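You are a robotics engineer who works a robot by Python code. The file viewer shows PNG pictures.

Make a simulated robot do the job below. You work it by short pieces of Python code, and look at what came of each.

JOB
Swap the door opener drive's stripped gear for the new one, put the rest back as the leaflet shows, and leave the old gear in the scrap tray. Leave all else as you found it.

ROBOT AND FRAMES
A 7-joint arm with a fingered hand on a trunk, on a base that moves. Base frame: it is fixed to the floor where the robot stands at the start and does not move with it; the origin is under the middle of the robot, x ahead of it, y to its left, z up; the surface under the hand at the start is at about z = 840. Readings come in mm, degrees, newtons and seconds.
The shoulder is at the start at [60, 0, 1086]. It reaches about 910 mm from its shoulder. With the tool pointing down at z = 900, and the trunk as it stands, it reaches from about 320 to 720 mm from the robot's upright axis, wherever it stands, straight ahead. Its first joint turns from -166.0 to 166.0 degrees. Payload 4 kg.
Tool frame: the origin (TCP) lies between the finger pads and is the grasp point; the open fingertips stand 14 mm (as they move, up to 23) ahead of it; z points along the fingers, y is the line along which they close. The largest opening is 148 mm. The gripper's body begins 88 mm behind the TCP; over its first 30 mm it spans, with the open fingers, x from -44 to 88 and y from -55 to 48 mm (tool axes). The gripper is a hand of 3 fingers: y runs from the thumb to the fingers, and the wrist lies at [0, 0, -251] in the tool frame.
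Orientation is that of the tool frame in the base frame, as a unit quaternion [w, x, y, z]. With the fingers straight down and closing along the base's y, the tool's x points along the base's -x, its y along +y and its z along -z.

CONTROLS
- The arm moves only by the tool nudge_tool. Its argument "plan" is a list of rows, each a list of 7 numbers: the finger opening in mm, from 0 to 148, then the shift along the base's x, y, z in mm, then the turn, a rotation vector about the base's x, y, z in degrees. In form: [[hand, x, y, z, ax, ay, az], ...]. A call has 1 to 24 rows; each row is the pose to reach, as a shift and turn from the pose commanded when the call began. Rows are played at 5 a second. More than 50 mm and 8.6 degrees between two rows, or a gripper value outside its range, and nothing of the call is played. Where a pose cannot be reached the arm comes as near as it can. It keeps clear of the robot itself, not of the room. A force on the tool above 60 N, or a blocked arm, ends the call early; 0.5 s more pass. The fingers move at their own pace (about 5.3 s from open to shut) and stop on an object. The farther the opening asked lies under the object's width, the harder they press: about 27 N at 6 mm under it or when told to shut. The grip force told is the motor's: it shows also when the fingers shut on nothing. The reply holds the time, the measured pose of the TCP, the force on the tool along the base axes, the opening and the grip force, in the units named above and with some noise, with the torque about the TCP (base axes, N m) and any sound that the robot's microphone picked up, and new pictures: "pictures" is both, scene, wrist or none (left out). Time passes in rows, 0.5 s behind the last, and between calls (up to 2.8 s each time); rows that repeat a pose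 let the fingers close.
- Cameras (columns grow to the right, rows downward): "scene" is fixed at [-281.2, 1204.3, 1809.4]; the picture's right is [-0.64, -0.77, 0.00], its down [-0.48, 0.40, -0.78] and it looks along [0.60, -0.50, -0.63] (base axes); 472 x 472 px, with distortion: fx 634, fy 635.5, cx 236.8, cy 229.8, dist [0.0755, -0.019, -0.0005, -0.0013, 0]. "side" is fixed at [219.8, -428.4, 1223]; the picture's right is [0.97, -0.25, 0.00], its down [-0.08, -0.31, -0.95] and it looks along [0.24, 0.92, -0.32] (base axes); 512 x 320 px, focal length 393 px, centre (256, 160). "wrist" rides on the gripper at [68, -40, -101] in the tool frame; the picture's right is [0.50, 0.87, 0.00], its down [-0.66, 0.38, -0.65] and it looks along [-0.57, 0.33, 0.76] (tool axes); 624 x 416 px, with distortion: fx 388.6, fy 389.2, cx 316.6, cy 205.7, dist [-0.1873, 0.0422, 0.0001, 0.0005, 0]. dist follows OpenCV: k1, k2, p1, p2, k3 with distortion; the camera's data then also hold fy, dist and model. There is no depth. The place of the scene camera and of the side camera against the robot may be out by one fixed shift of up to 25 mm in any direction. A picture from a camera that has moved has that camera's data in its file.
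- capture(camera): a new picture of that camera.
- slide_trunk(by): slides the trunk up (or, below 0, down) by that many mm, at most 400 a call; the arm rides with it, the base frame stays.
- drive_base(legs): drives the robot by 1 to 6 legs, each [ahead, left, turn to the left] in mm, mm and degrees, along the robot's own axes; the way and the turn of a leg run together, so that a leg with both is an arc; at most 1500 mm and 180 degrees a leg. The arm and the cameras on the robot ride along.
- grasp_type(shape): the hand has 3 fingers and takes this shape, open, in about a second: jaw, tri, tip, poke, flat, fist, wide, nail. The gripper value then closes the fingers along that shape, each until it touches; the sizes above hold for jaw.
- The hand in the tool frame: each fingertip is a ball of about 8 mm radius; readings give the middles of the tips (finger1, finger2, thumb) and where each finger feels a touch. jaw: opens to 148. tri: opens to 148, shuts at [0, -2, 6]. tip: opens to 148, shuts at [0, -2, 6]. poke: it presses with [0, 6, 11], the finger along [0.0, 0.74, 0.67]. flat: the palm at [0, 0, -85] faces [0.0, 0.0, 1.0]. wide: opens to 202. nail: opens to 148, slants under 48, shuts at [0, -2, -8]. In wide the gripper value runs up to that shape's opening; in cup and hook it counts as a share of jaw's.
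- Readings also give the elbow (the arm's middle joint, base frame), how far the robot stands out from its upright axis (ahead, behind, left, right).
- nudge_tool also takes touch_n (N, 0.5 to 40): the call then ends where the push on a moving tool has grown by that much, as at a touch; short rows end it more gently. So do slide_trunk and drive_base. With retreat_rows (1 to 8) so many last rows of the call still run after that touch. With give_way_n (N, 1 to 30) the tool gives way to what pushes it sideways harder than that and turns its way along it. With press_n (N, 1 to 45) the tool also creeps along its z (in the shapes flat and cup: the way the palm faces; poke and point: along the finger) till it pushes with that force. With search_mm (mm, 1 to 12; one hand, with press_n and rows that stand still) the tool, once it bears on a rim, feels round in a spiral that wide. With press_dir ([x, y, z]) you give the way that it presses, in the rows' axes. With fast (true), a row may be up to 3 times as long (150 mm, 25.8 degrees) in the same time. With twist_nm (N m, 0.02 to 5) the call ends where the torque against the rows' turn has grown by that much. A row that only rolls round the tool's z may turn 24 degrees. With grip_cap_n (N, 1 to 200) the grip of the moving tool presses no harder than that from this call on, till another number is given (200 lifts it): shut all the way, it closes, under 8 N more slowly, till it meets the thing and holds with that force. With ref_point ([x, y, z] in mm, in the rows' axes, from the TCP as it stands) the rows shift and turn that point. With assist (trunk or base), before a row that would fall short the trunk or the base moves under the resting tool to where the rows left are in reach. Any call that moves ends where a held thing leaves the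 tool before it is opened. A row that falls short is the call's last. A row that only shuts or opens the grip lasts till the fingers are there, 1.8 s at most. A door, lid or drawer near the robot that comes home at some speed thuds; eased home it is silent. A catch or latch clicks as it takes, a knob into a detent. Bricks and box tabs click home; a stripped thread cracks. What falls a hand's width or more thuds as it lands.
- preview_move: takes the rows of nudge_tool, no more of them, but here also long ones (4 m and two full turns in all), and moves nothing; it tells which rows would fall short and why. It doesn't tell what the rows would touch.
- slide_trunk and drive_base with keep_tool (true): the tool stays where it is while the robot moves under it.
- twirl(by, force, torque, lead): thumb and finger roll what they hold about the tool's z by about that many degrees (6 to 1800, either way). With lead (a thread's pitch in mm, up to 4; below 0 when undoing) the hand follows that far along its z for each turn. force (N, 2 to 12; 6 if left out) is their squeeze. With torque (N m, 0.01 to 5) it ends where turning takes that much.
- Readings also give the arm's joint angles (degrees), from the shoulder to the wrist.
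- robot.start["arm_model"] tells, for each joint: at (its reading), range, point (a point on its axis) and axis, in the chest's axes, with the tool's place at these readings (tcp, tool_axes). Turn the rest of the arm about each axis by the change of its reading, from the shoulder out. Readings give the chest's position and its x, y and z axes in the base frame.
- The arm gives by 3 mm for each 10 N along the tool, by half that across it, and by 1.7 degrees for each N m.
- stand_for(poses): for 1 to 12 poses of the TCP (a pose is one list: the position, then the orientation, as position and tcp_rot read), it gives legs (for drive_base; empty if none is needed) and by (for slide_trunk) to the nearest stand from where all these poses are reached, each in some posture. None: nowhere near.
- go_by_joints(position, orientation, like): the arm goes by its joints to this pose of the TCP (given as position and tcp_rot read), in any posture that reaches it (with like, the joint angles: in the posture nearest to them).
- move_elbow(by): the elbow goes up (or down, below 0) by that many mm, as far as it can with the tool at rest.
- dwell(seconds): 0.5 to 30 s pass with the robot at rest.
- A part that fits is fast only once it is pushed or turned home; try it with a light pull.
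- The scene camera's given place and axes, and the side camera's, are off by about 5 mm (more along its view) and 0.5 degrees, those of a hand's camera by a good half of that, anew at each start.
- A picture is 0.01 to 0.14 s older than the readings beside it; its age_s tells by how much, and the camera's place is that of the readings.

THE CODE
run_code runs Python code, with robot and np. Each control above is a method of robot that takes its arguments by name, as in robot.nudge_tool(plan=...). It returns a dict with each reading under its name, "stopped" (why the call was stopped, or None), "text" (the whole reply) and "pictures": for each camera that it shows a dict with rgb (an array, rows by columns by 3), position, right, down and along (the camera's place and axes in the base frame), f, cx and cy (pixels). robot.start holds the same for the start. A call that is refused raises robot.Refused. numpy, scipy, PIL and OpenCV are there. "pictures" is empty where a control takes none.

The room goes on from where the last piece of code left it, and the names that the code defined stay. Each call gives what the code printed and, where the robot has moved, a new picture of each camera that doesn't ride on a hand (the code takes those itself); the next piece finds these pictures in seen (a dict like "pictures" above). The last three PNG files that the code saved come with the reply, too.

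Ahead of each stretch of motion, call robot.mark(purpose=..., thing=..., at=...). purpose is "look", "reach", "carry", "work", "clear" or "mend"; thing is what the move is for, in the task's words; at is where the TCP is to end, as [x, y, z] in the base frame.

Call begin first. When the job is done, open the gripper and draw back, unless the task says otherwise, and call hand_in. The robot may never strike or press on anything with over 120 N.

Request:
begin()

```text
The code runs in /workdir/runs/start0.
t: 0.0
position: [296.8, 262.5, 1197.4]
tcp_rot: [0.0, 0.0, 1.0, 0.001]
wrist_force: [-0.8, -0.6, -0.6]
moment: [0.0, 0.03, 0.0]
opening: 147.8
finger_force: 0.1
shape: jaw
fingertips: [[71.4, 41.5, 5.7], [-71.0, 41.2, 5.9], [0.3, -81.9, 6.0]]
joint angles: [-48.3, -1.3, -0.3, 93.3, 0.0, 88.0, -42.0]
elbow: [80.1, 20.9, 1423.0]
trunk travel left (down, up): [-521.0, 69.0]
robot x, y, heading: [-0.7, 1.2, -0.3]
stands out: [379.0, 285.0, 339.0, 261.0]
chest position: [-0.4, 0.4, 1085.8]
chest axes: [[1.0, 0.0, 0.0], [0.0, 1.0, -0.0001], [0.0, 0.0001, 1.0]]
at 0 s; pictures: scene, side
```

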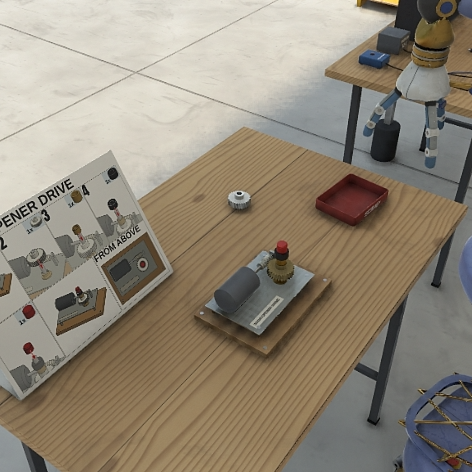

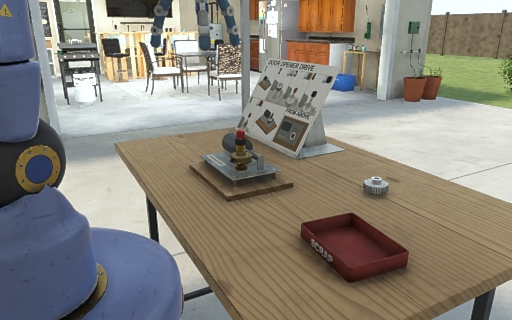

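```python
from PIL import Image
import cv2, json
print({k:(v if k not in('pictures',) else list(v)) for k,v in robot.start.items()})
def save(p,name,box=None,s=2):
    im=Image.fromarray(p['rgb'].astype(np.uint8))
    if box: im=im.crop(box)
    im=im.resize((int(im.width*s),int(im.height*s)),Image.LANCZOS); im.save(name)
P={}
for c in ['scene','side','wrist']:
    r=robot.capture(camera=c); P[c]=r['pictures'][c]
    print({k:v for k,v in P[c].items() if k!='rgb'})
    save(P[c],c+'.png',s=2.5)
```

```text
{'stopped': None, 'text': 't: 0.0\nposition: [296.8, 262.5, 1197.4]\ntcp_rot: [0.0, 0.0, 1.0, 0.001]\nwrist_force: [-0.8, -0.6, -0.6]\nmoment: [0.0, 0.03, 0.0]\nopening: 147.8\nfinger_force: 0.1\nshape: jaw\nfingertips: [[71.4, 41.5, 5.7], [-71.0, 41.2, 5.9], [0.3, -81.9, 6.0]]\njoint angles: [-48.3, -1.3, -0.3, 93.3, 0.0, 88.0, -42.0]\nelbow: [80.1, 20.9, 1423.0]\ntrunk travel left (down, up): [-521.0, 69.0]\nrobot x, y, heading: [-0.7, 1.2, -0.3]\nstands out: [379.0, 285.0, 339.0, 261.0]\nchest position: [-0.4, 0.4, 1085.8]\nchest axes: [[1.0, 0.0, 0.0], [0.0, 1.0, -0.0001], [0.0, 0.0001, 1.0]]', 't': 0.0, 'position': [296.8, 262.5, 1197.4], 'tcp_rot': [0.0, 0.0, 1.0, 0.001], 'wrist_force': [-0.8, -0.6, -0.6], 'moment': [0.0, 0.03, 0.0], 'opening': 147.8, 'finger_force': 0.1, 'shape': 'jaw', 'fingertips': [[71.4, 41.5, 5.7], [-71.0, 41.2, 5.9], [0.3, -81.9, 6.0]], 'joint angles': [-48.3, -1.3, -0.3, 93.3, 0.0, 88.0, -42.0], 'elbow': [80.1, 20.9, 1423.0], 'trunk travel left (down, up)': [-521.0, 69.0], 'robot x, y, heading': [-0.7, 1.2, -0.3], 'stands out': [379.0, 285.0, 339.0, 261.0], 'chest position': [-0.4, 0.4, 1085.8], 'chest axes': [[1.0, 0.0, 0.0], [0.0, 1.0, -0.0001], [0.0, 0.0001, 1.0]], 'pictures': ['scene', 'wrist', 'side'], 'arm_model': {'at': [-48.28, -1.34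, -0.28, 93.33, -0.02, 88.0, -42.0], 'range': [[-164.0, 164.0], [-84.0, 118.0], [-147.0, 147.0], [2.0, 147.0], [-164.0, 164.0], [-115.0, 115.0], [-172.0, 172.0]], 'point': [[60.0, -0.1, -161.7], [60.0, -0.1, 0.2], [58.4, -1.9, 101.1], [79.2, 21.1, 337.6], [149.2, 98.9, 370.5], [296.3, 262.2, 362.8], [296.3, 262.3, 292.8]], 'axis': [[0.0, 0.0001, -1.0], [-0.7464, 0.6655, 0.0001], [-0.0155, -0.0175, 0.9997], [-0.7432, 0.669, 0.0002], [0.6686, 0.7428, -0.0348], [-0.7432, 0.669, -0.0001], [0.0002, 0.0, -1.0]], 'slides': [False, False, False, False, False, False, False], 'tcp': [296.3, 262.3, 112.1], 'tool_axes': [[-1.0, -0.0002, -0.0002], [-0.0002, 1.0, 0.0], [0.0002, 0.0, -1.0]]}}
{'position': array([-281.2, 1204.3, 1809.4]), 'right': array([-0.6415, -0.7672,  0.    ]), 'down': array([-0.484 ,  0.4047, -0.7759]), 'along': array([ 0.5952, -0.4977, -0.6309]), 'f': 634.0, 'cx': 236.8, 'cy': 229.8, 'fy': 635.5, 'dist': array([ 0.0755, -0.019 , -0.0005, -0.0013,  0.    ]), 'model': 'radial', 'age_s': 0.029}
{'position': array([ 219.8, -428.4, 1223. ]), 'right': array([ 0.9679, -0.2515,  0.    ]), 'down': array([-0.0808, -0.3112, -0.9469]), 'along': array([ 0.2381,  0.9165, -0.3215]), 'f': 392.8, 'cx': 256.0, 'cy': 160.0, 'age_s': 0.024}
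{'position': array([ 228.4,  222. , 1298.7]), 'right': array([-0.501 ,  0.8654, -0.0009]), 'down': array([0.6538, 0.3792, 0.6549]), 'along': array([ 0.5671,  0.3274, -0.7558]), 'f': 388.6, 'cx': 316.6, 'cy': 205.7, 'fy': 389.2, 'dist': array([-1.873e-01,  4.220e-02,  1.000e-04,  5.000e-04,  0.000e+00]), 'model': 'radial', 'age_s': 0.03}
at 0 s; pictures: scene.png, side.png, wrist.png
```

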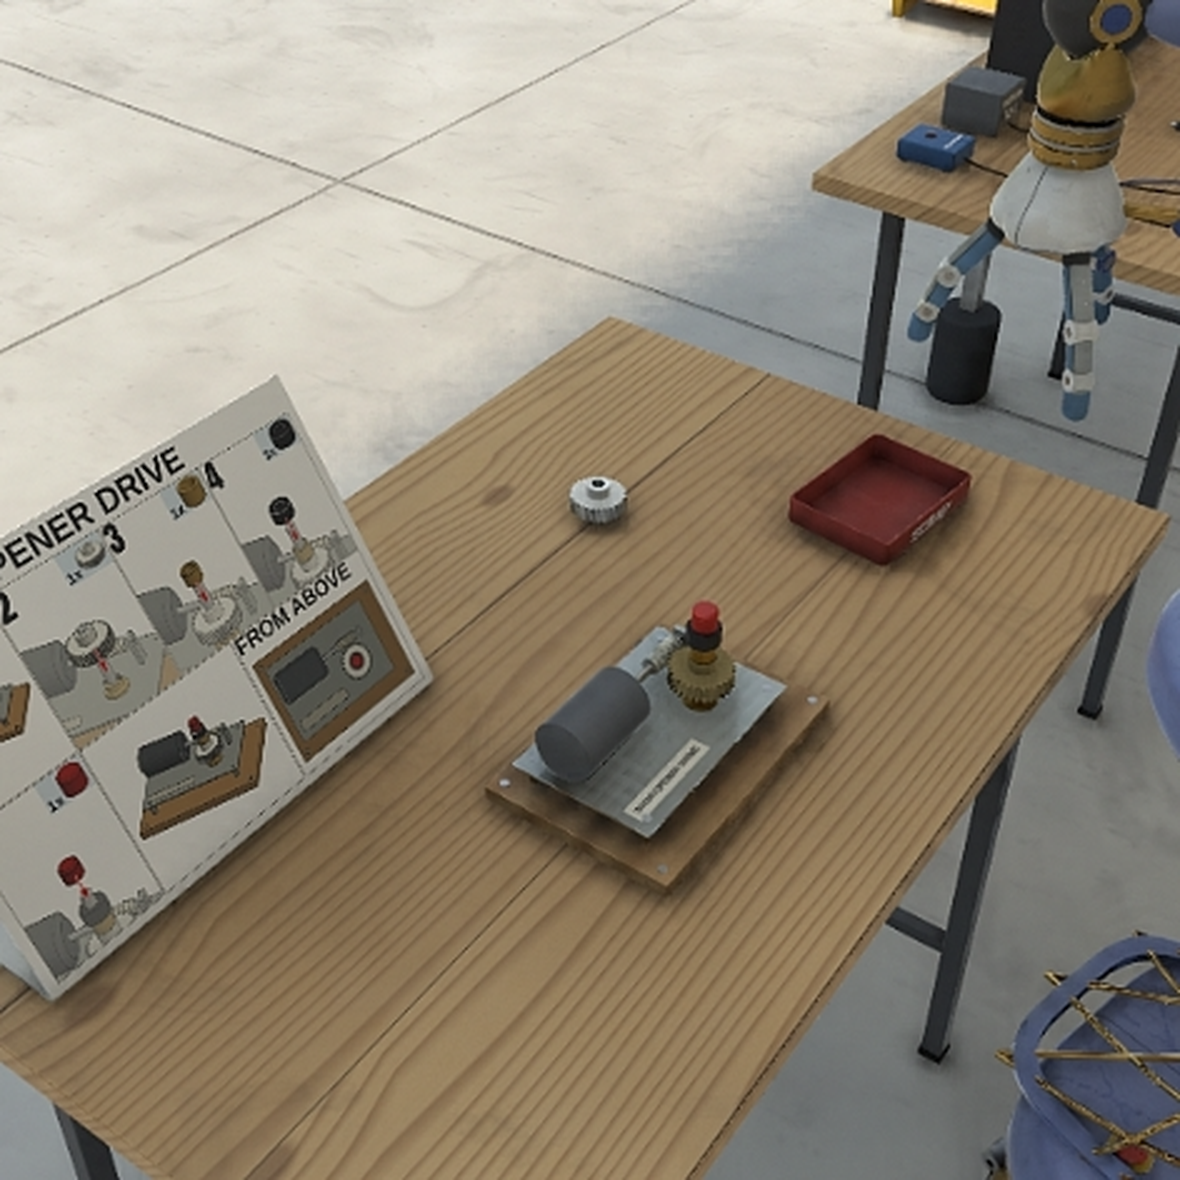

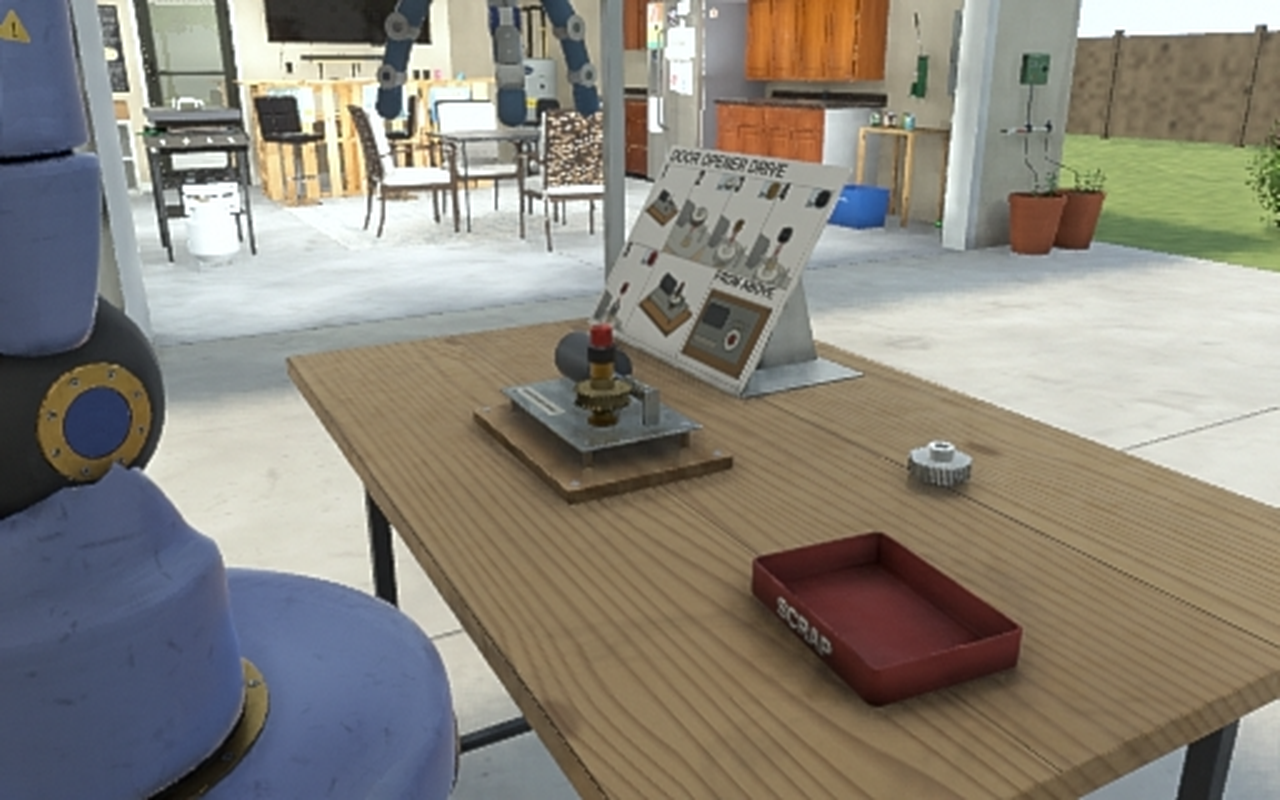

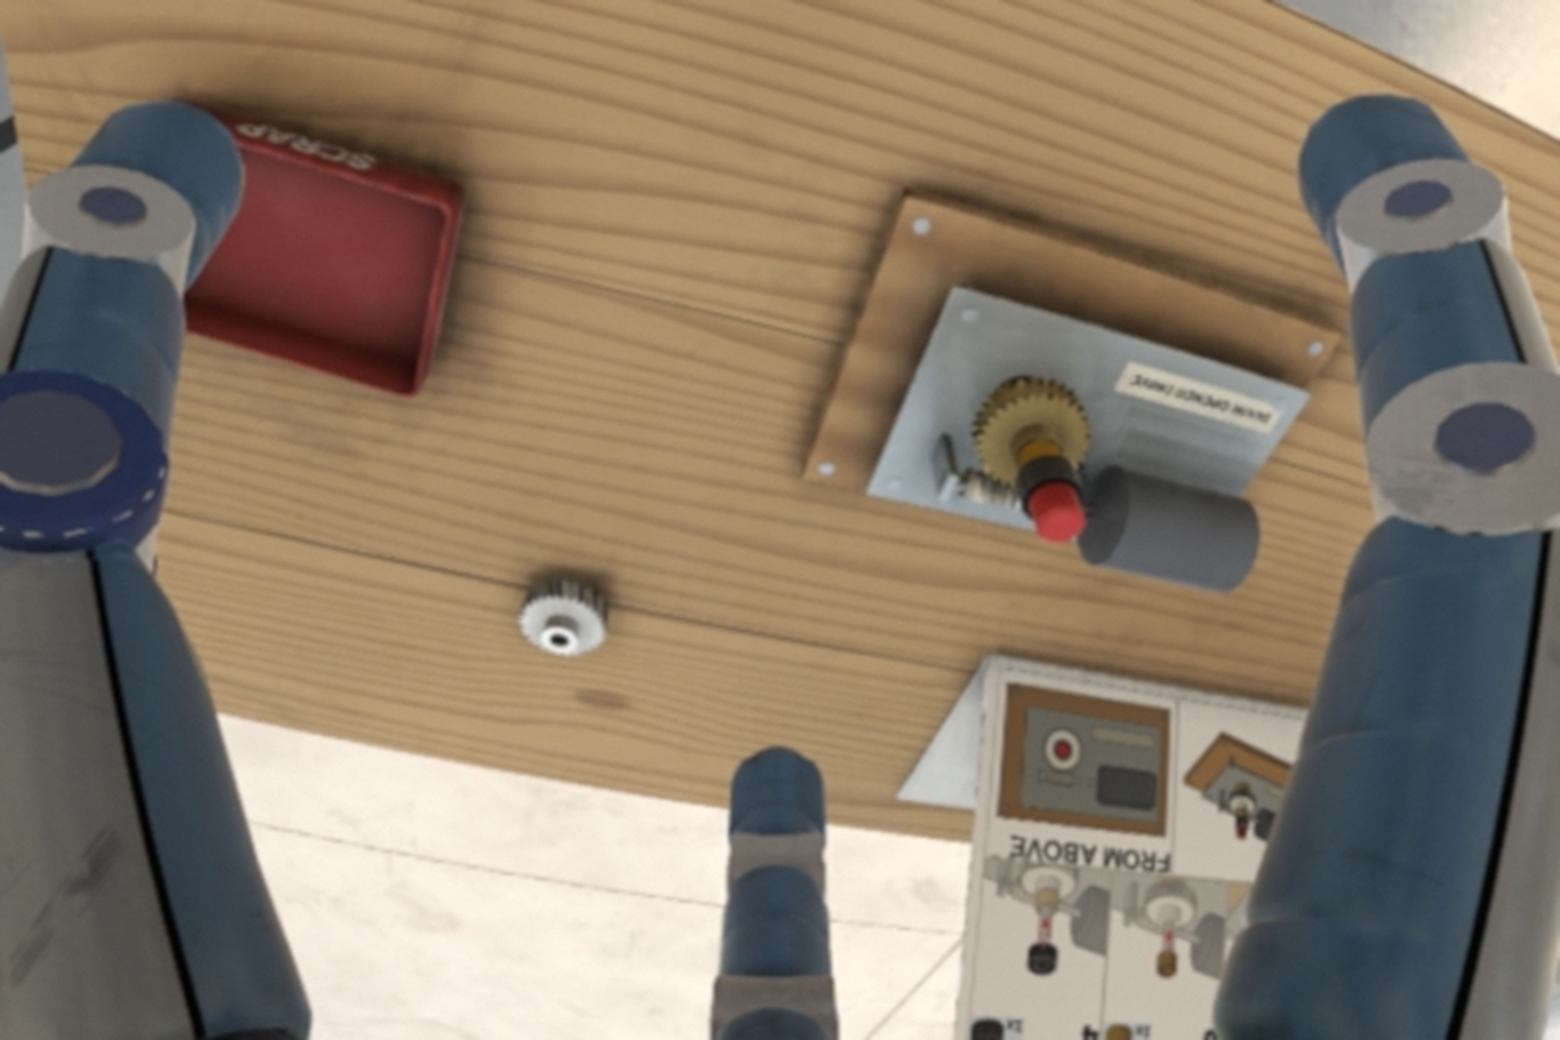

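```python
def cap(c,n=6):
    ims=[]
    for i in range(n):
        p=robot.capture(camera=c)['pictures'][c]; ims.append(p['rgb'].astype(float))
    p=dict(p); p['rgb']=np.mean(ims,0); return p
for c in ['scene','side','wrist']: P[c]=cap(c,10)
P0=dict(P)
save(P['scene'],'a.png',(0,140,190,410),6)
save(P['side'],'b.png',(230,50,350,170),10)
save(P['side'],'c.png',(180,115,300,210),11)
```

```text
at 0 s; pictures: a.png, b.png, c.png
```

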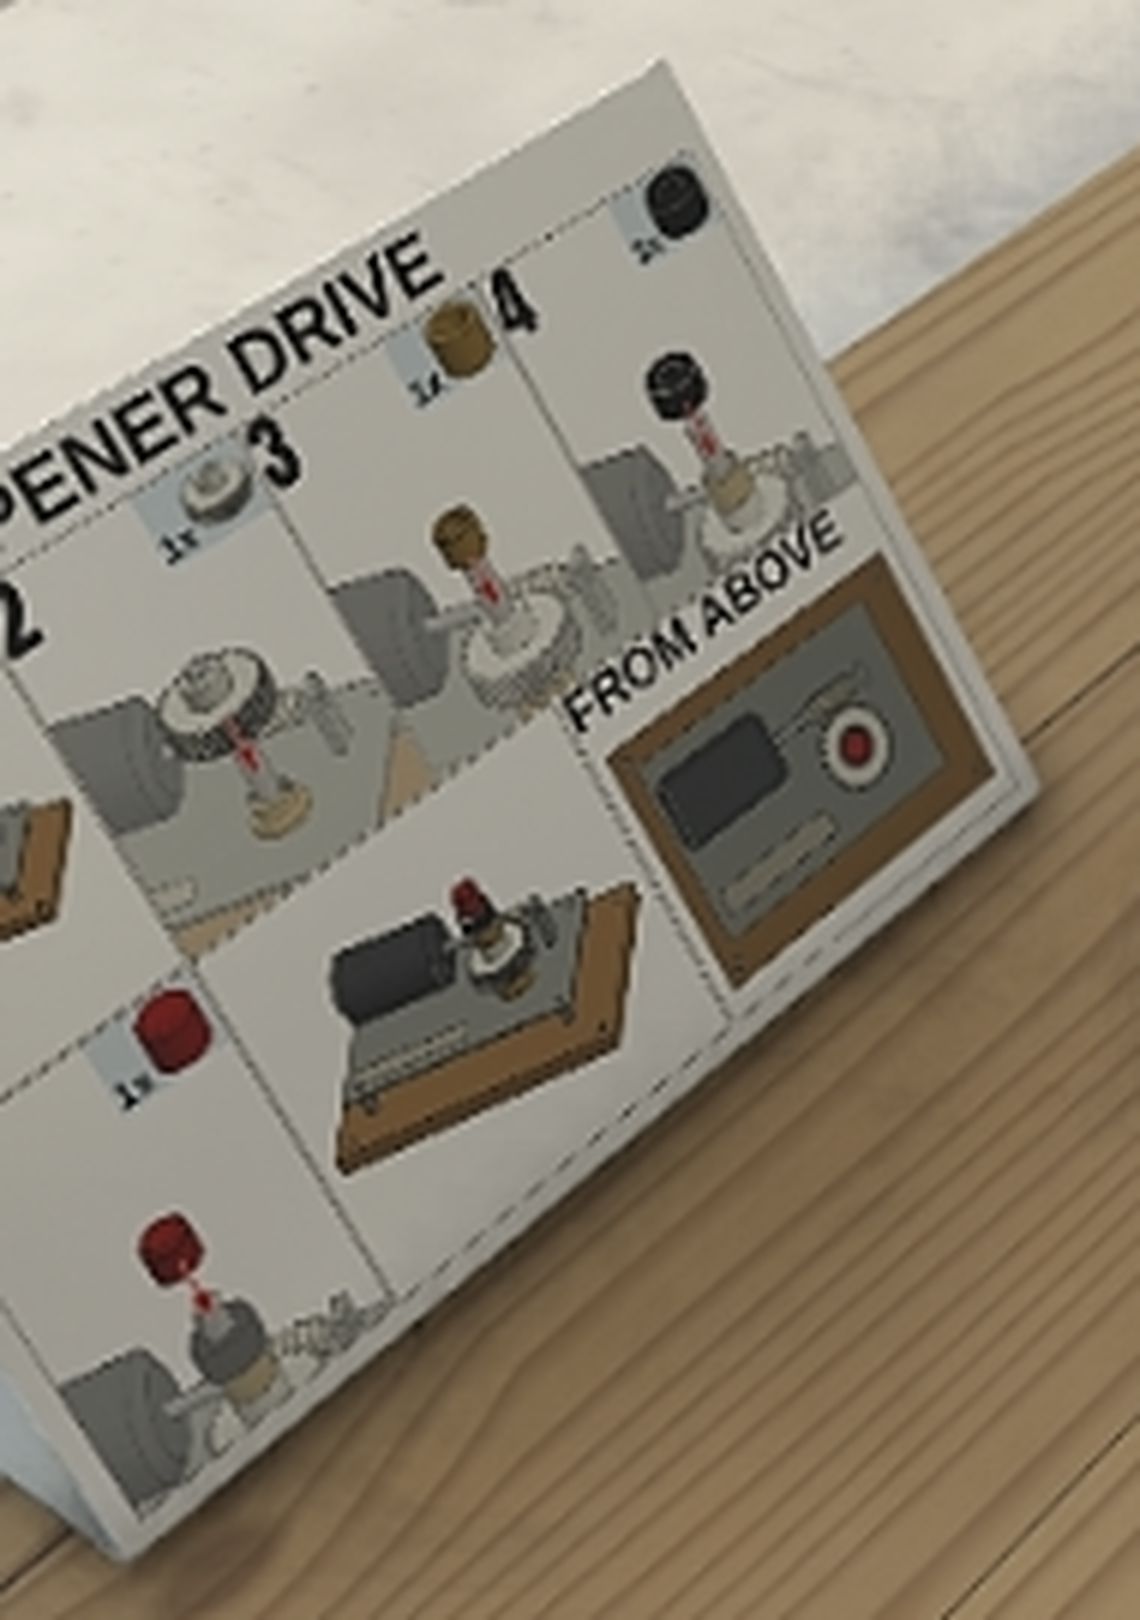

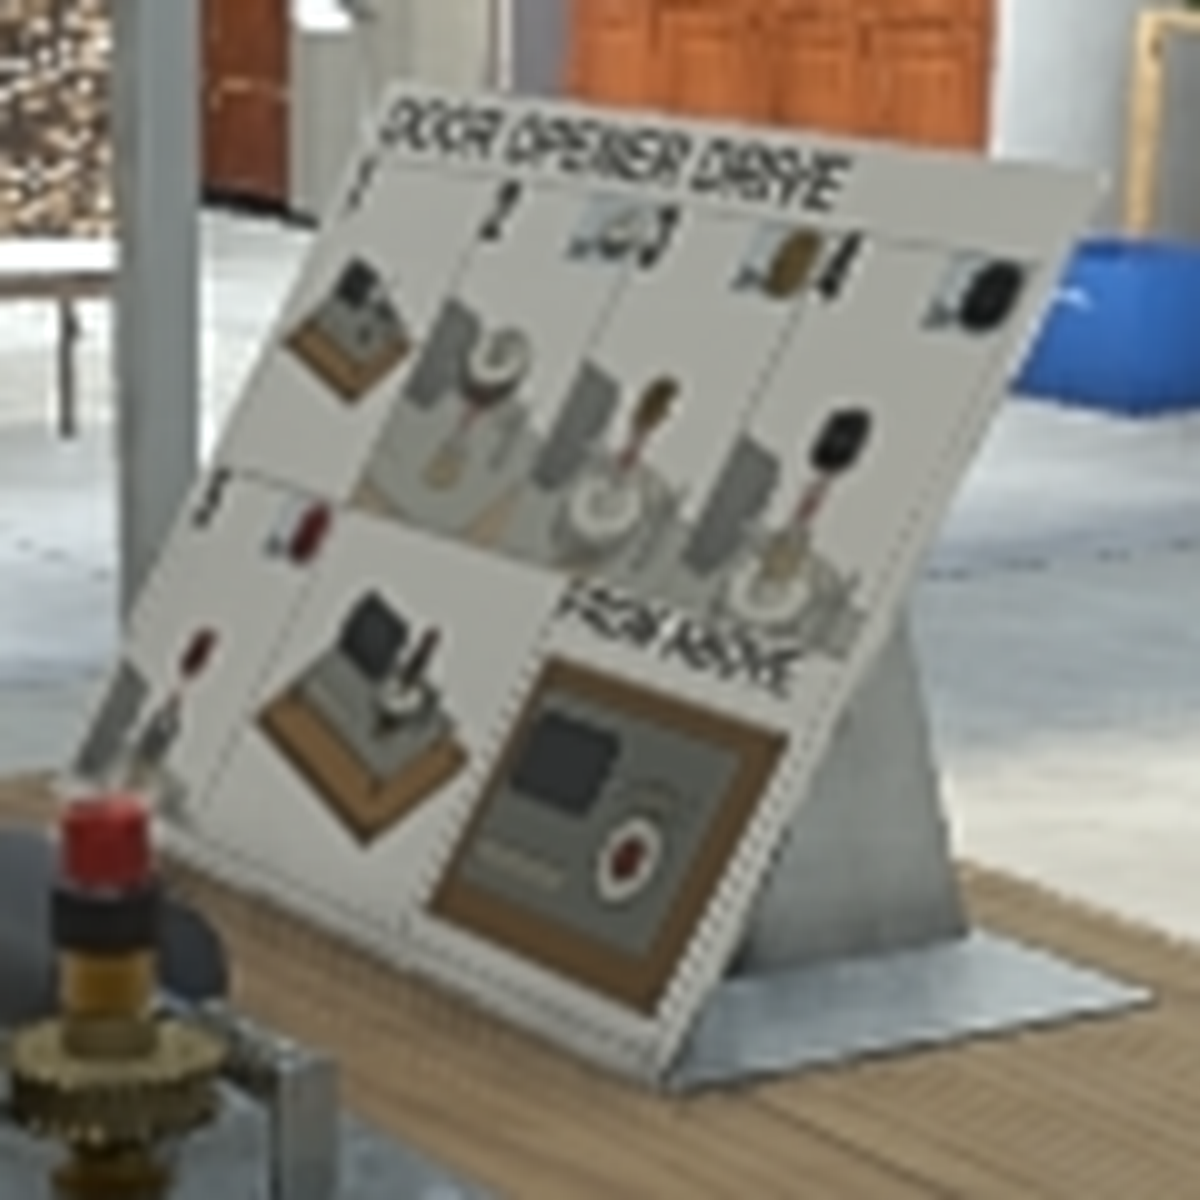

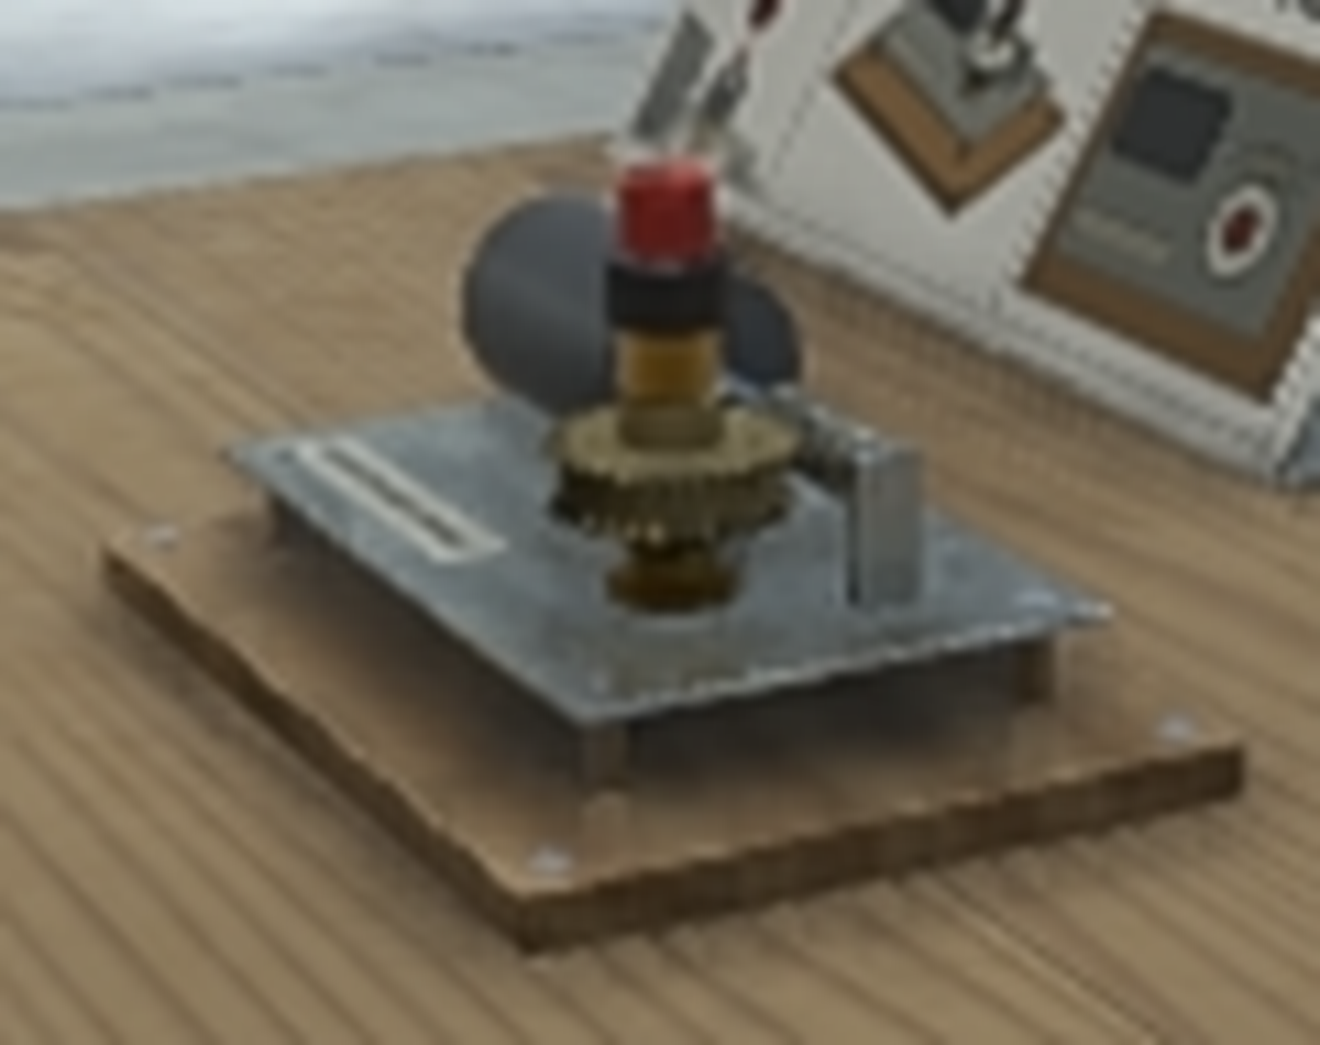

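```python
save(P['scene'],'a.png',(215,180,325,300),10)
save(P['wrist'],'b.png',(360,130,460,230),12)
im=Image.new('RGB',(1200,600))
im.paste(Image.fromarray(P['wrist']['rgb'].astype(np.uint8)).crop((200,220,250,270)).resize((600,600),Image.LANCZOS),(0,0))
im.paste(Image.fromarray(P['side']['rgb'].astype(np.uint8)).crop((356,166,396,206)).resize((600,600),Image.LANCZOS),(600,0))
im.save('c.png')
```

```text
at 0 s; pictures: a.png, b.png, c.png
```

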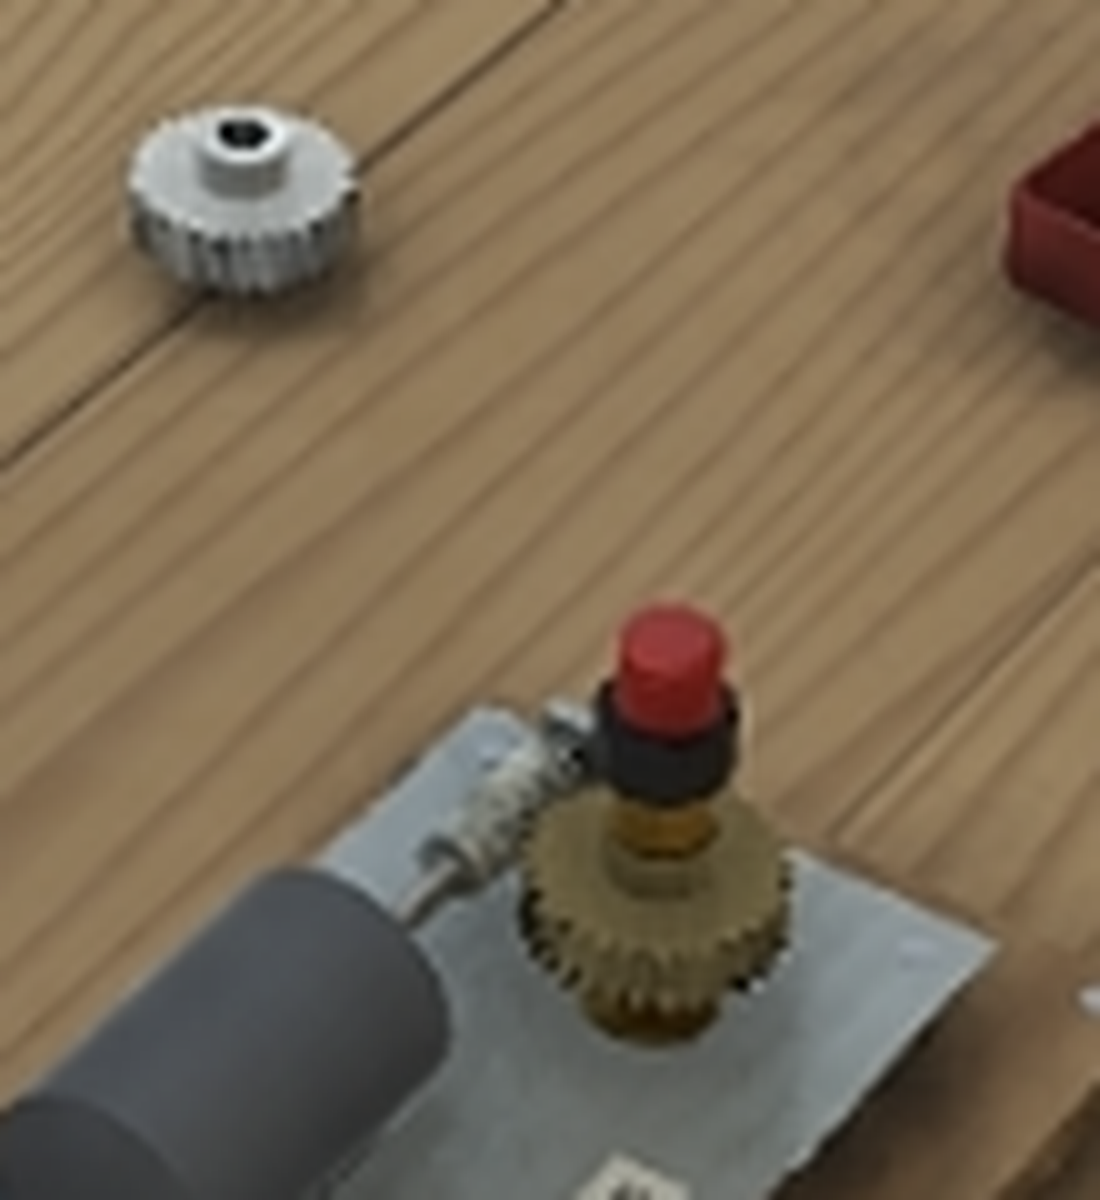

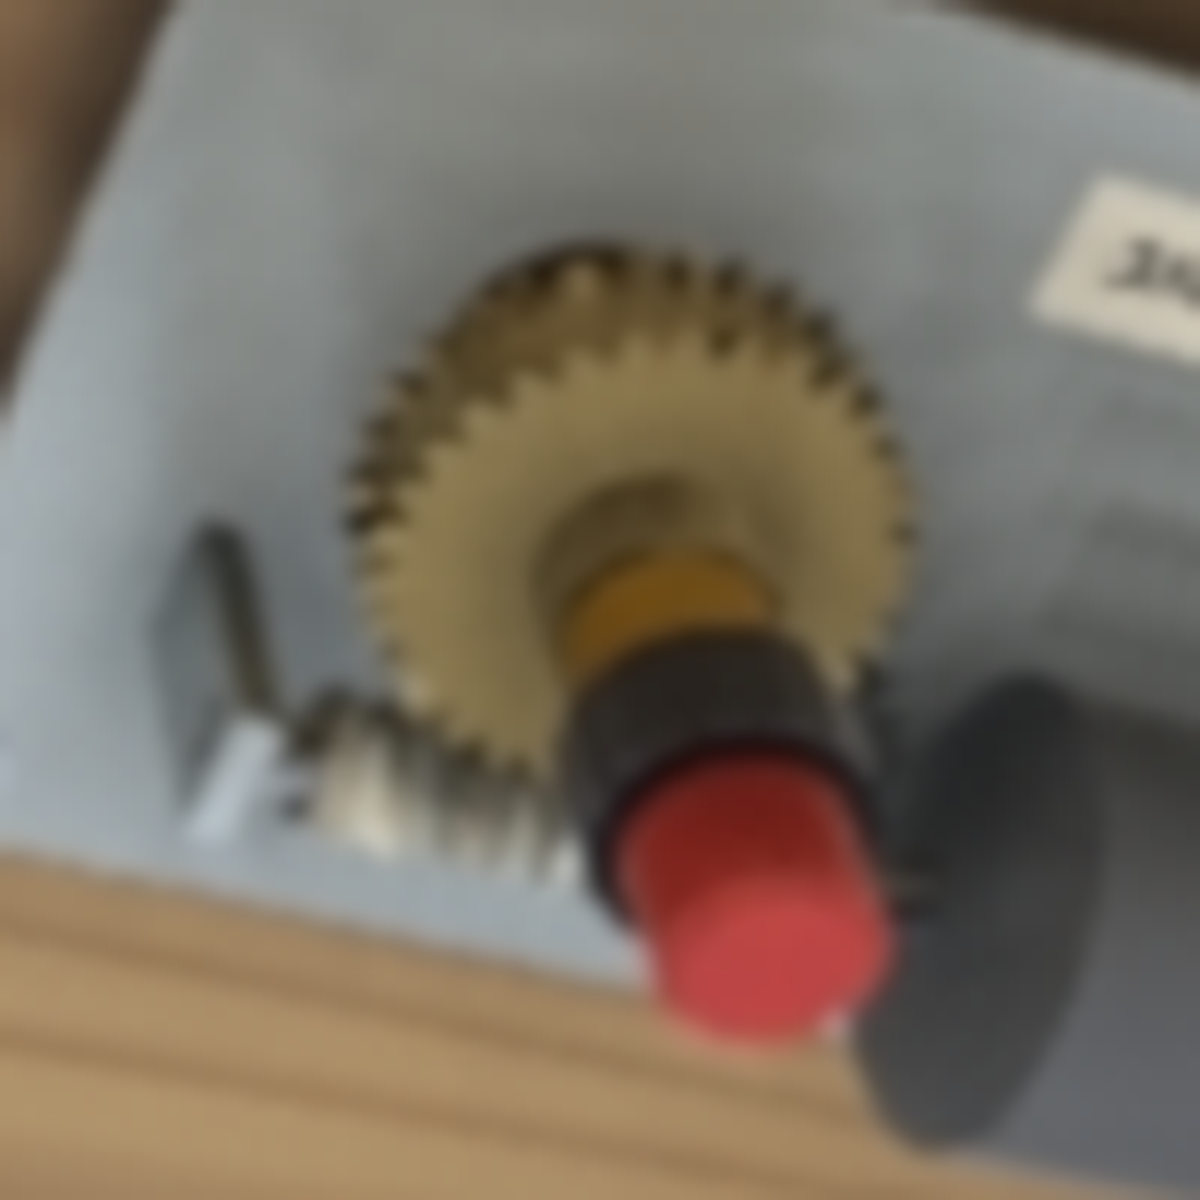

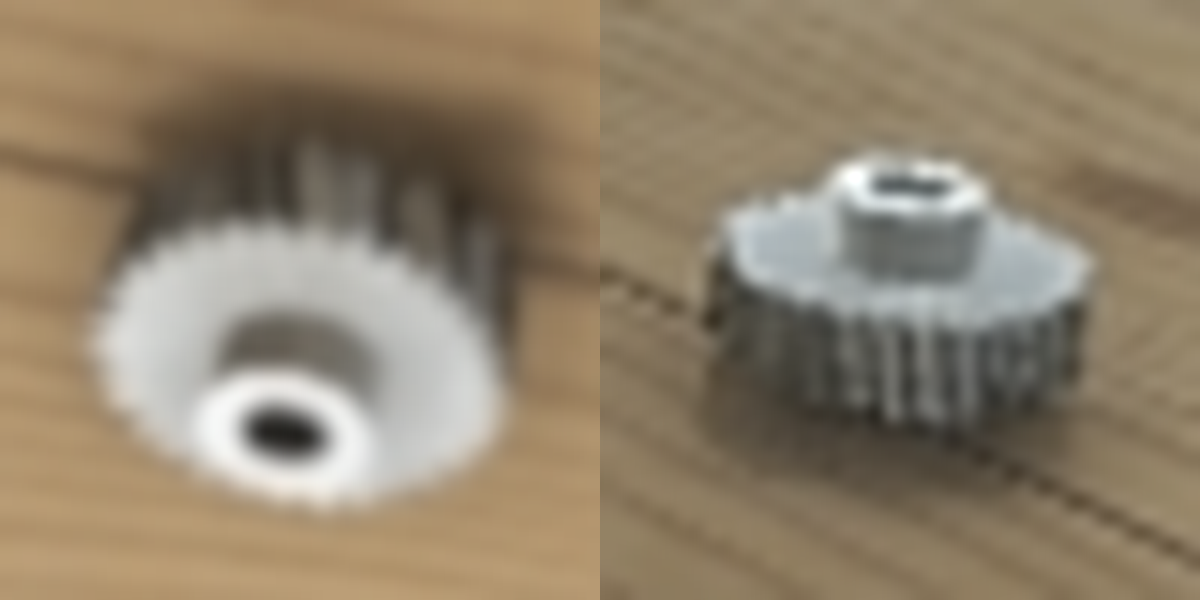

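```python
from scipy.spatial.transform import Rotation as Rot
from scipy.optimize import least_squares
np.set_printoptions(precision=2,suppress=True,linewidth=150)
def KD(p):
    return np.array([[p['f'],0,p['cx']],[0,p.get('fy',p['f']),p['cy']],[0,0,1.]]), np.array(p.get('dist',np.zeros(5)),float)
def RC(p):
    M=np.array([p['right'],p['down'],p['along']],float); U,S,V=np.linalg.svd(M); return U@V
def proj(p,X):
    K,D=KD(p); X=np.atleast_2d(np.array(X,float)); Xc=(X-p['position'])@RC(p).T
    return cv2.projectPoints(Xc,np.zeros(3),np.zeros(3),K,D)[0].reshape(-1,2)
def ray(p,uv):
    K,D=KD(p); n=cv2.undistortPointsIter(np.array([[uv]],float),K,D,None,None,(3,100,1e-9)).ravel()
    d=RC(p).T@np.array([n[0],n[1],1]); return d/np.linalg.norm(d)
def onz(p,uv,z):
    d=ray(p,uv); return p['position']+d*(z-p['position'][2])/d[2]
def tri(obs):
    A=np.zeros((3,3));b=np.zeros(3)
    for p,uv in obs:
        d=ray(p,uv);M=np.eye(3)-np.outer(d,d);A+=M;b+=M@p['position']
    X=np.linalg.solve(A,b)
    return X,[np.round(proj(p,X)[0]-uv,1) for p,uv in obs]
pts={
'cap':dict(scene=(281.7,243.5),wrist=(424.1,209.3),side=(239.9,130.4)),
'new':dict(scene=(238.8,192.8),wrist=(223.25,255.5),side=(376.2,177.8)),
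's1':dict(scene=(324.3,279.5),wrist=(367.9,89.9),side=(229.5,192.7)),
's2':dict(scene=(264.3,347.1),wrist=(525.9,138.7),side=(194.2,163.1)),
's3':dict(wrist=(329.9,187.1),side=(286.6,180.7)),
'p1':dict(scene=(314.3,274),wrist=(381.5,114.3),side=(232.8,180.2)),
'knot':dict(scene=(198.3,197),wrist=(240.3,279.1),side=(391.5,178.3)),
}
for k,v in pts.items(): print(k,*tri([(P[c],uv) for c,uv in v.items()]))
R0=Rot.from_quat([0,1,0.001,0]).as_matrix()
tips=np.array(robot.start['fingertips'])@R0.T+robot.start['position']
for c in P: print(c,(proj(P[c],tips)+.5)*2.5)
```

```text
cap [420.88 489.33 969.27] [array([ 2.8, -2.6]), array([8.5, 6.3]), array([1.5, 4.7])]
new [724.54 345.46 868.65] [array([ 3.4, -4. ]), array([9.5, 3.4]), array([2.2, 4.7])]
s1 [373.2  394.02 846.73] [array([ 4. , -3.2]), array([9.7, 7.6]), array([1.3, 5.2])]
s2 [314.27 628.77 845.93] [array([ 2.8, -1.8]), array([5.6, 7.2]), array([0.2, 4.1])]
s3 [512.12 406.7  870.18] [array([-0.4,  0.7]), array([-0.4,  0.3])]
p1 [385.06 417.87 868.13] [array([ 3.3, -3. ]), array([8.2, 7.1]), array([0.9, 4.9])]
knot [812.93 408.96 834.18] [array([ 3.5, -3.5]), array([9. , 3.5]), array([2.6, 4.4])]
scene [[1105.74  392.48]
 [ 950.43  315.79]
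 [1126.74  299.23]]
side [[384.1  115.25]
 [585.24 113.31]
 [509.16 123.98]]
wrist [[1392.62  177.36]
 [ 797.81  782.44]
 [ 215.85  171.68]]
at 0 s; pictures: none, as the robot has not moved
```

```python
rs=[robot.capture(camera='wrist') for i in range(6)]
print(rs[0]['text'])
for r in rs: print(r.get('position'),r.get('tcp_rot'),r['pictures']['wrist']['position'],r['pictures']['wrist']['along']*100,r.get('fingertips'))
def mosaic(items,name,cols=None):
    ims=[]
    for p,box,s in items:
        im=Image.fromarray(np.clip(p['rgb'],0,255).astype(np.uint8)).crop(box); ims.append(im.resize((int(im.width*s),int(im.height*s)),Image.LANCZOS))
    cols=cols or len(ims); w=max(i.width for i in ims);h=max(i.height for i in ims)
    out=Image.new('RGB',(w*cols,h*((len(ims)+cols-1)//cols)))
    for k,i in enumerate(ims): out.paste(i,((k%cols)*w,(k//cols)*h))
    out.save(name)
save(P['scene'],'a.png',(355,95,455,175),12)
save(P['side'],'b.png',(145,15,250,60),12)
```

```text
taken
None None [ 228.4  222.  1298.7] [ 56.71  32.74 -75.58] None
None None [ 228.4  222.  1298.7] [ 56.71  32.74 -75.58] None
None None [ 228.4  222.  1298.7] [ 56.71  32.74 -75.58] None
None None [ 228.4  222.  1298.7] [ 56.71  32.74 -75.58] None
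None None [ 228.4  222.  1298.7] [ 56.71  32.74 -75.58] None
None None [ 228.4  222.  1298.7] [ 56.71  32.74 -75.58] None
at 0 s; pictures: a.png, b.png
```

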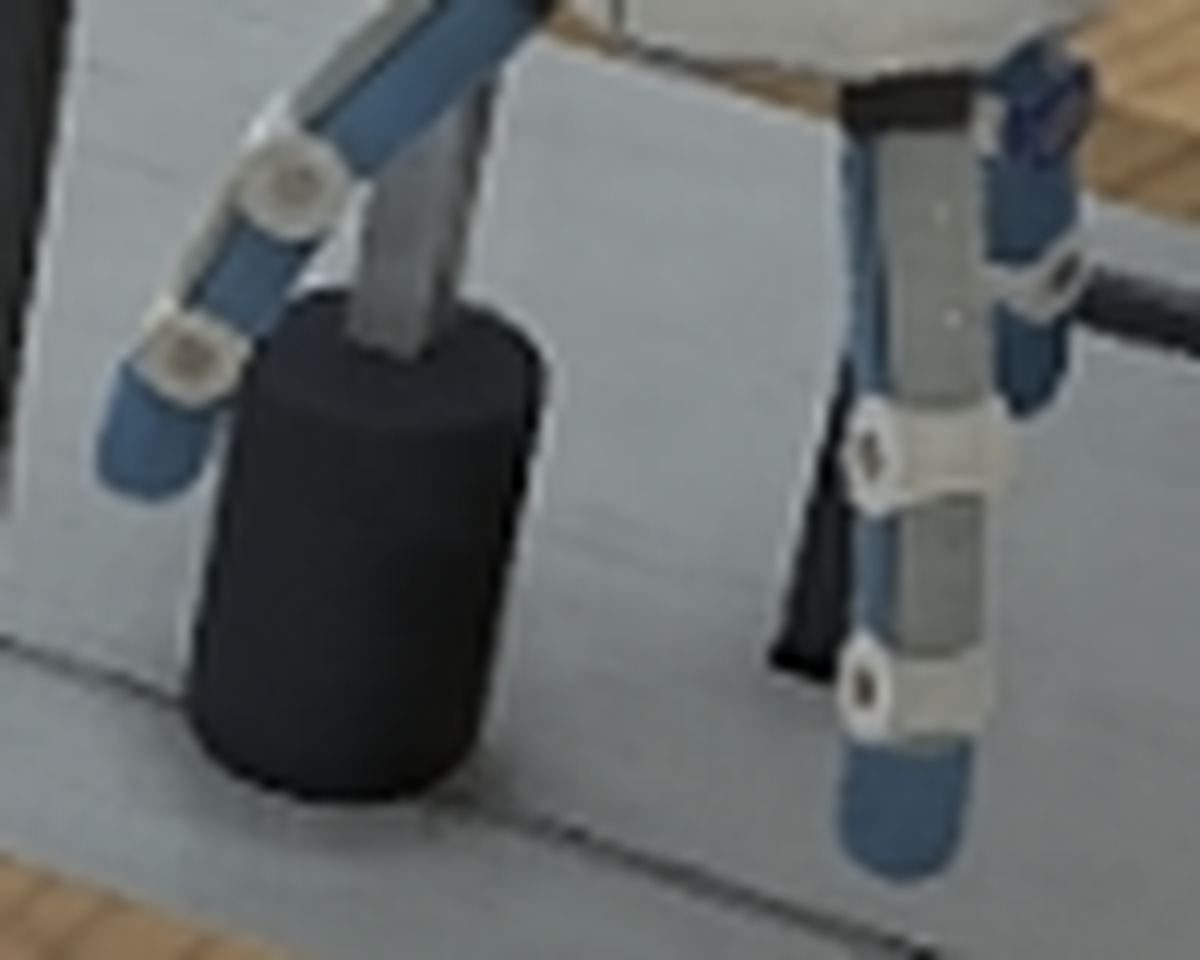

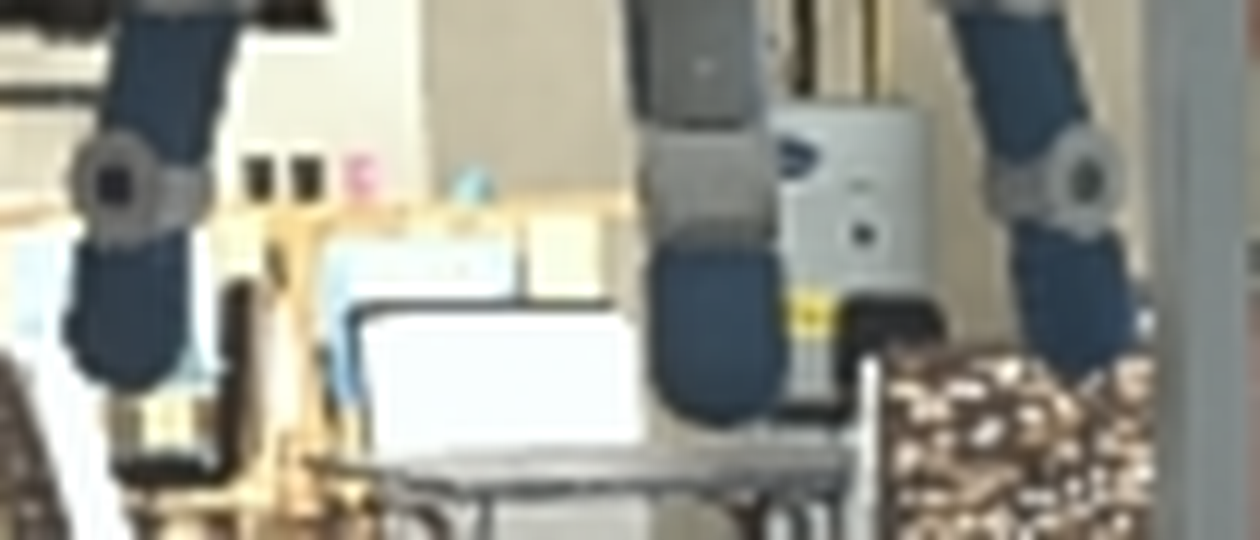

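```python
def uv(box0,X,Y,s): return (box0[0]+X/s-.5,box0[1]+Y/s-.5)
tipobs={'scene':[uv((355,95),902,822,12),uv((355,95),150,445,12),uv((355,95),1020,365,12)],
'side':[uv((145,15),128,333,12),uv((145,15),1078,318,12),uv((145,15),718,358,12)],
'wrist':[uv((0,0),1372,166,2.5),uv((0,0),777,792,2.5),uv((0,0),172,175,2.5)]}
def corr(p,e,shift=np.zeros(3)):
    q=dict(p); M=RC(p)
    q['position']=p['position']+M.T@e[:3]+shift
    M2=Rot.from_rotvec(np.radians(e[3:6])).as_matrix()@M
    q['right'],q['down'],q['along']=M2; return q
names=list(pts)
def cams(x): return {'wrist':corr(P0['wrist'],x[:6]),'scene':corr(P0['scene'],x[6:12],x[18:21]),'side':corr(P0['side'],x[12:18],x[18:21])}
def res(x):
    C=cams(x); r=list(x[:21]/np.array([3,3,3,.3,.3,.3]+[4,4,7,.4,.4,.4]*2+[14]*3))
    X=x[21:].reshape(-1,3)
    for k,Xk in zip(names,X):
        for c,u in pts[k].items(): r+=list((proj(C[c],Xk)[0]-u)/.5)
    for c in tipobs: r+=list(((proj(C[c],tips)-np.array(tipobs[c]))/(2 if c=='wrist' else .6)).ravel())
    r+=[(X[2,2]-X[3,2])/.3,(X[2,2]-X[4,2])/.3]
    return np.array(r)
x0=np.r_[np.zeros(21),np.ravel([tri([(P0[c],u) for c,u in pts[k].items()])[0] for k in names])]
s=least_squares(res,x0); xb=s.x; print(s.cost,xb[:21].reshape(-1,3)); 
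cov=np.sqrt(np.diag(np.linalg.inv(s.jac.T@s.jac)))
for k,X,c in zip(names,xb[21:].reshape(-1,3),cov[21:].reshape(-1,3)): print(k,X,c)
C=cams(xb)
print('table',[onz(C['scene'],uv((0,0),*u,2.5),840) for u in [(610,318),(1168,517),(690,1178)]], onz(C['side'],uv((0,0),288,358,2.5),840))
print('tray',[tri([(C['scene'],uv((0,0),*a,2.5)),(C['side'],uv((0,0),*b,2.5))]) for a,b in [((790,500),(880,532)),((886,549),(750,560)),((973,477),(873,674)),((877,433),(1024,627))]])
print('leaf',[onz(C['scene'],uv((0,0),*u,2.5),840) for u in [(432,682),(52,998)]],tri([(C['scene'],uv((0,0),276,375,2.5)),(C['side'],uv((0,0),851,168,2.5))]))
print('board',[onz(C['scene'],uv((0,0),*u,2.5),852) for u in [(830,700),(668,882),(485,789)]])
```

```text
11.777953605936435 [[  3.93  -0.42   2.74]
 [ -0.06  -0.12  -0.1 ]
 [  1.17  -1.94   3.79]
 [ -0.36  -0.34   0.06]
 [ -1.33   0.92   2.23]
 [ -0.03   0.08  -0.15]
 [ -3.19 -19.41  -4.63]]
cap [411.97 472.04 975.87] [1.31 1.52 1.61]
new [713.1  330.99 873.84] [2.99 1.78 2.59]
s1 [366.07 379.46 853.88] [1.39 1.42 2.07]
s2 [307.71 608.4  853.92] [1.56 2.23 2.07]
s3 [517.85 417.34 853.87] [2.08 1.78 2.08]
p1 [377.23 403.45 875.56] [1.4  1.46 2.02]
knot [799.53 392.57 839.93] [3.64 2.09 3.02]
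table [array([1001.73,   66.78,  840.  ]), array([ 333.19, -104.1 ,  840.  ]), array([111.4 , 760.73, 840.  ])] [ 69.93 937.03 840.  ]
tray [(array([576.81, 193.24, 865.07]), [array([-0.1, -0.3]), array([-0.3,  0.3])]), (array([461.54, 178.66, 863.62]), [array([-0.1, -0.1]), array([-0.1,  0.1])]), (array([483.79,  20.87, 863.8 ]), [array([0.2, 0.3]), array([ 0.4, -0.4])]), (array([600.24,  38.13, 867.14]), [array([-0.1, -0.2]), array([-0.3,  0.3])])]
leaf [array([609.82, 612.55, 840.  ]), array([ 511.86, 1016.41,  840.  ])] (array([ 756.02,  647.38, 1103.67]), [array([-0.1, -0.3]), array([-0.1,  0.2])])
board [array([357.19, 366.21, 852.  ]), array([296.76, 612.19, 852.  ]), array([465.58, 661.57, 852.  ])]
at 0 s; pictures: none, as the robot has not moved
```

```python
def Rdown(yaw): return Rot.from_euler('z',yaw,degrees=True)*Rot.from_quat([0,1,0,0])
def q(R): x,y,z,w=R.as_quat(); return [w,x,y,z]
def toR(qq): return Rot.from_quat([qq[1],qq[2],qq[3],qq[0]])
for poses in [[[713,331,858]],[[713,331,858],[412,472,1040],[412,472,905],[530,108,870]],[[412,472,1040],[412,472,905],[530,108,870]]]:
    r=robot.stand_for(poses=[p+q(Rdown(0)) for p in poses]); print(r['text'] if r else r)
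p0=np.array(robot.start['position'])
print(robot.preview_move(plan=[[148,*(np.array([713,331,858])-p0),0,0,0]])['text'])
print(robot.preview_move(plan=[[148,*(np.array([412,472,1040])-p0),0,0,0]])['text'])
for c,u in [('scene',(1147,655)),('side',(456,740))]:
    d=ray(C[c],uv((0,0),*u,2.5)); o=C[c]['position']; t=-(o[:2]@d[:2])/(d[:2]@d[:2]); X=o+t*d; print(c,X,np.linalg.norm(X[:2]))
save(P['scene'],'a.png',(372,200,472,472),4)
save(P['side'],'b.png',(0,100,256,320),4)
```

```text
legs: [[225.0, 300.0, 0.0], [0.0, 0.0, 15.0]]
by: -200.0
legs: [[150.0, 225.0, 0.0]]
by: -200.0
legs: [[0.0, 150.0, 0.0]]
by: 0.0
would fall short: row 1 (row 1: the arm is stretched; short by 98.0 mm and 0.0 degrees; no clear posture reaches the last pose from here; it does with the base 200.0 mm ahead and 0.0 to the left; it does with the tool turned by [21.0, -21.0, 0.0] degrees about the base axes; with assist the robot looks for a place from which the rows are in reach)
fingertips at the last pose, as now bent (base frame): [[642.0, 372.0, 853.0], [784.0, 372.0, 853.0], [713.0, 249.0, 853.0]]
every row is in reach
fingertips at the last pose, as now bent (base frame): [[341.0, 513.0, 1035.0], [483.0, 513.0, 1035.0], [412.0, 390.0, 1035.0]]
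scene [218.03 100.89 848.91] 240.24246941256257
side [228.86  -6.82 885.55] 228.9643315243223
at 0 s; pictures: scene, side, a.png, b.png
```

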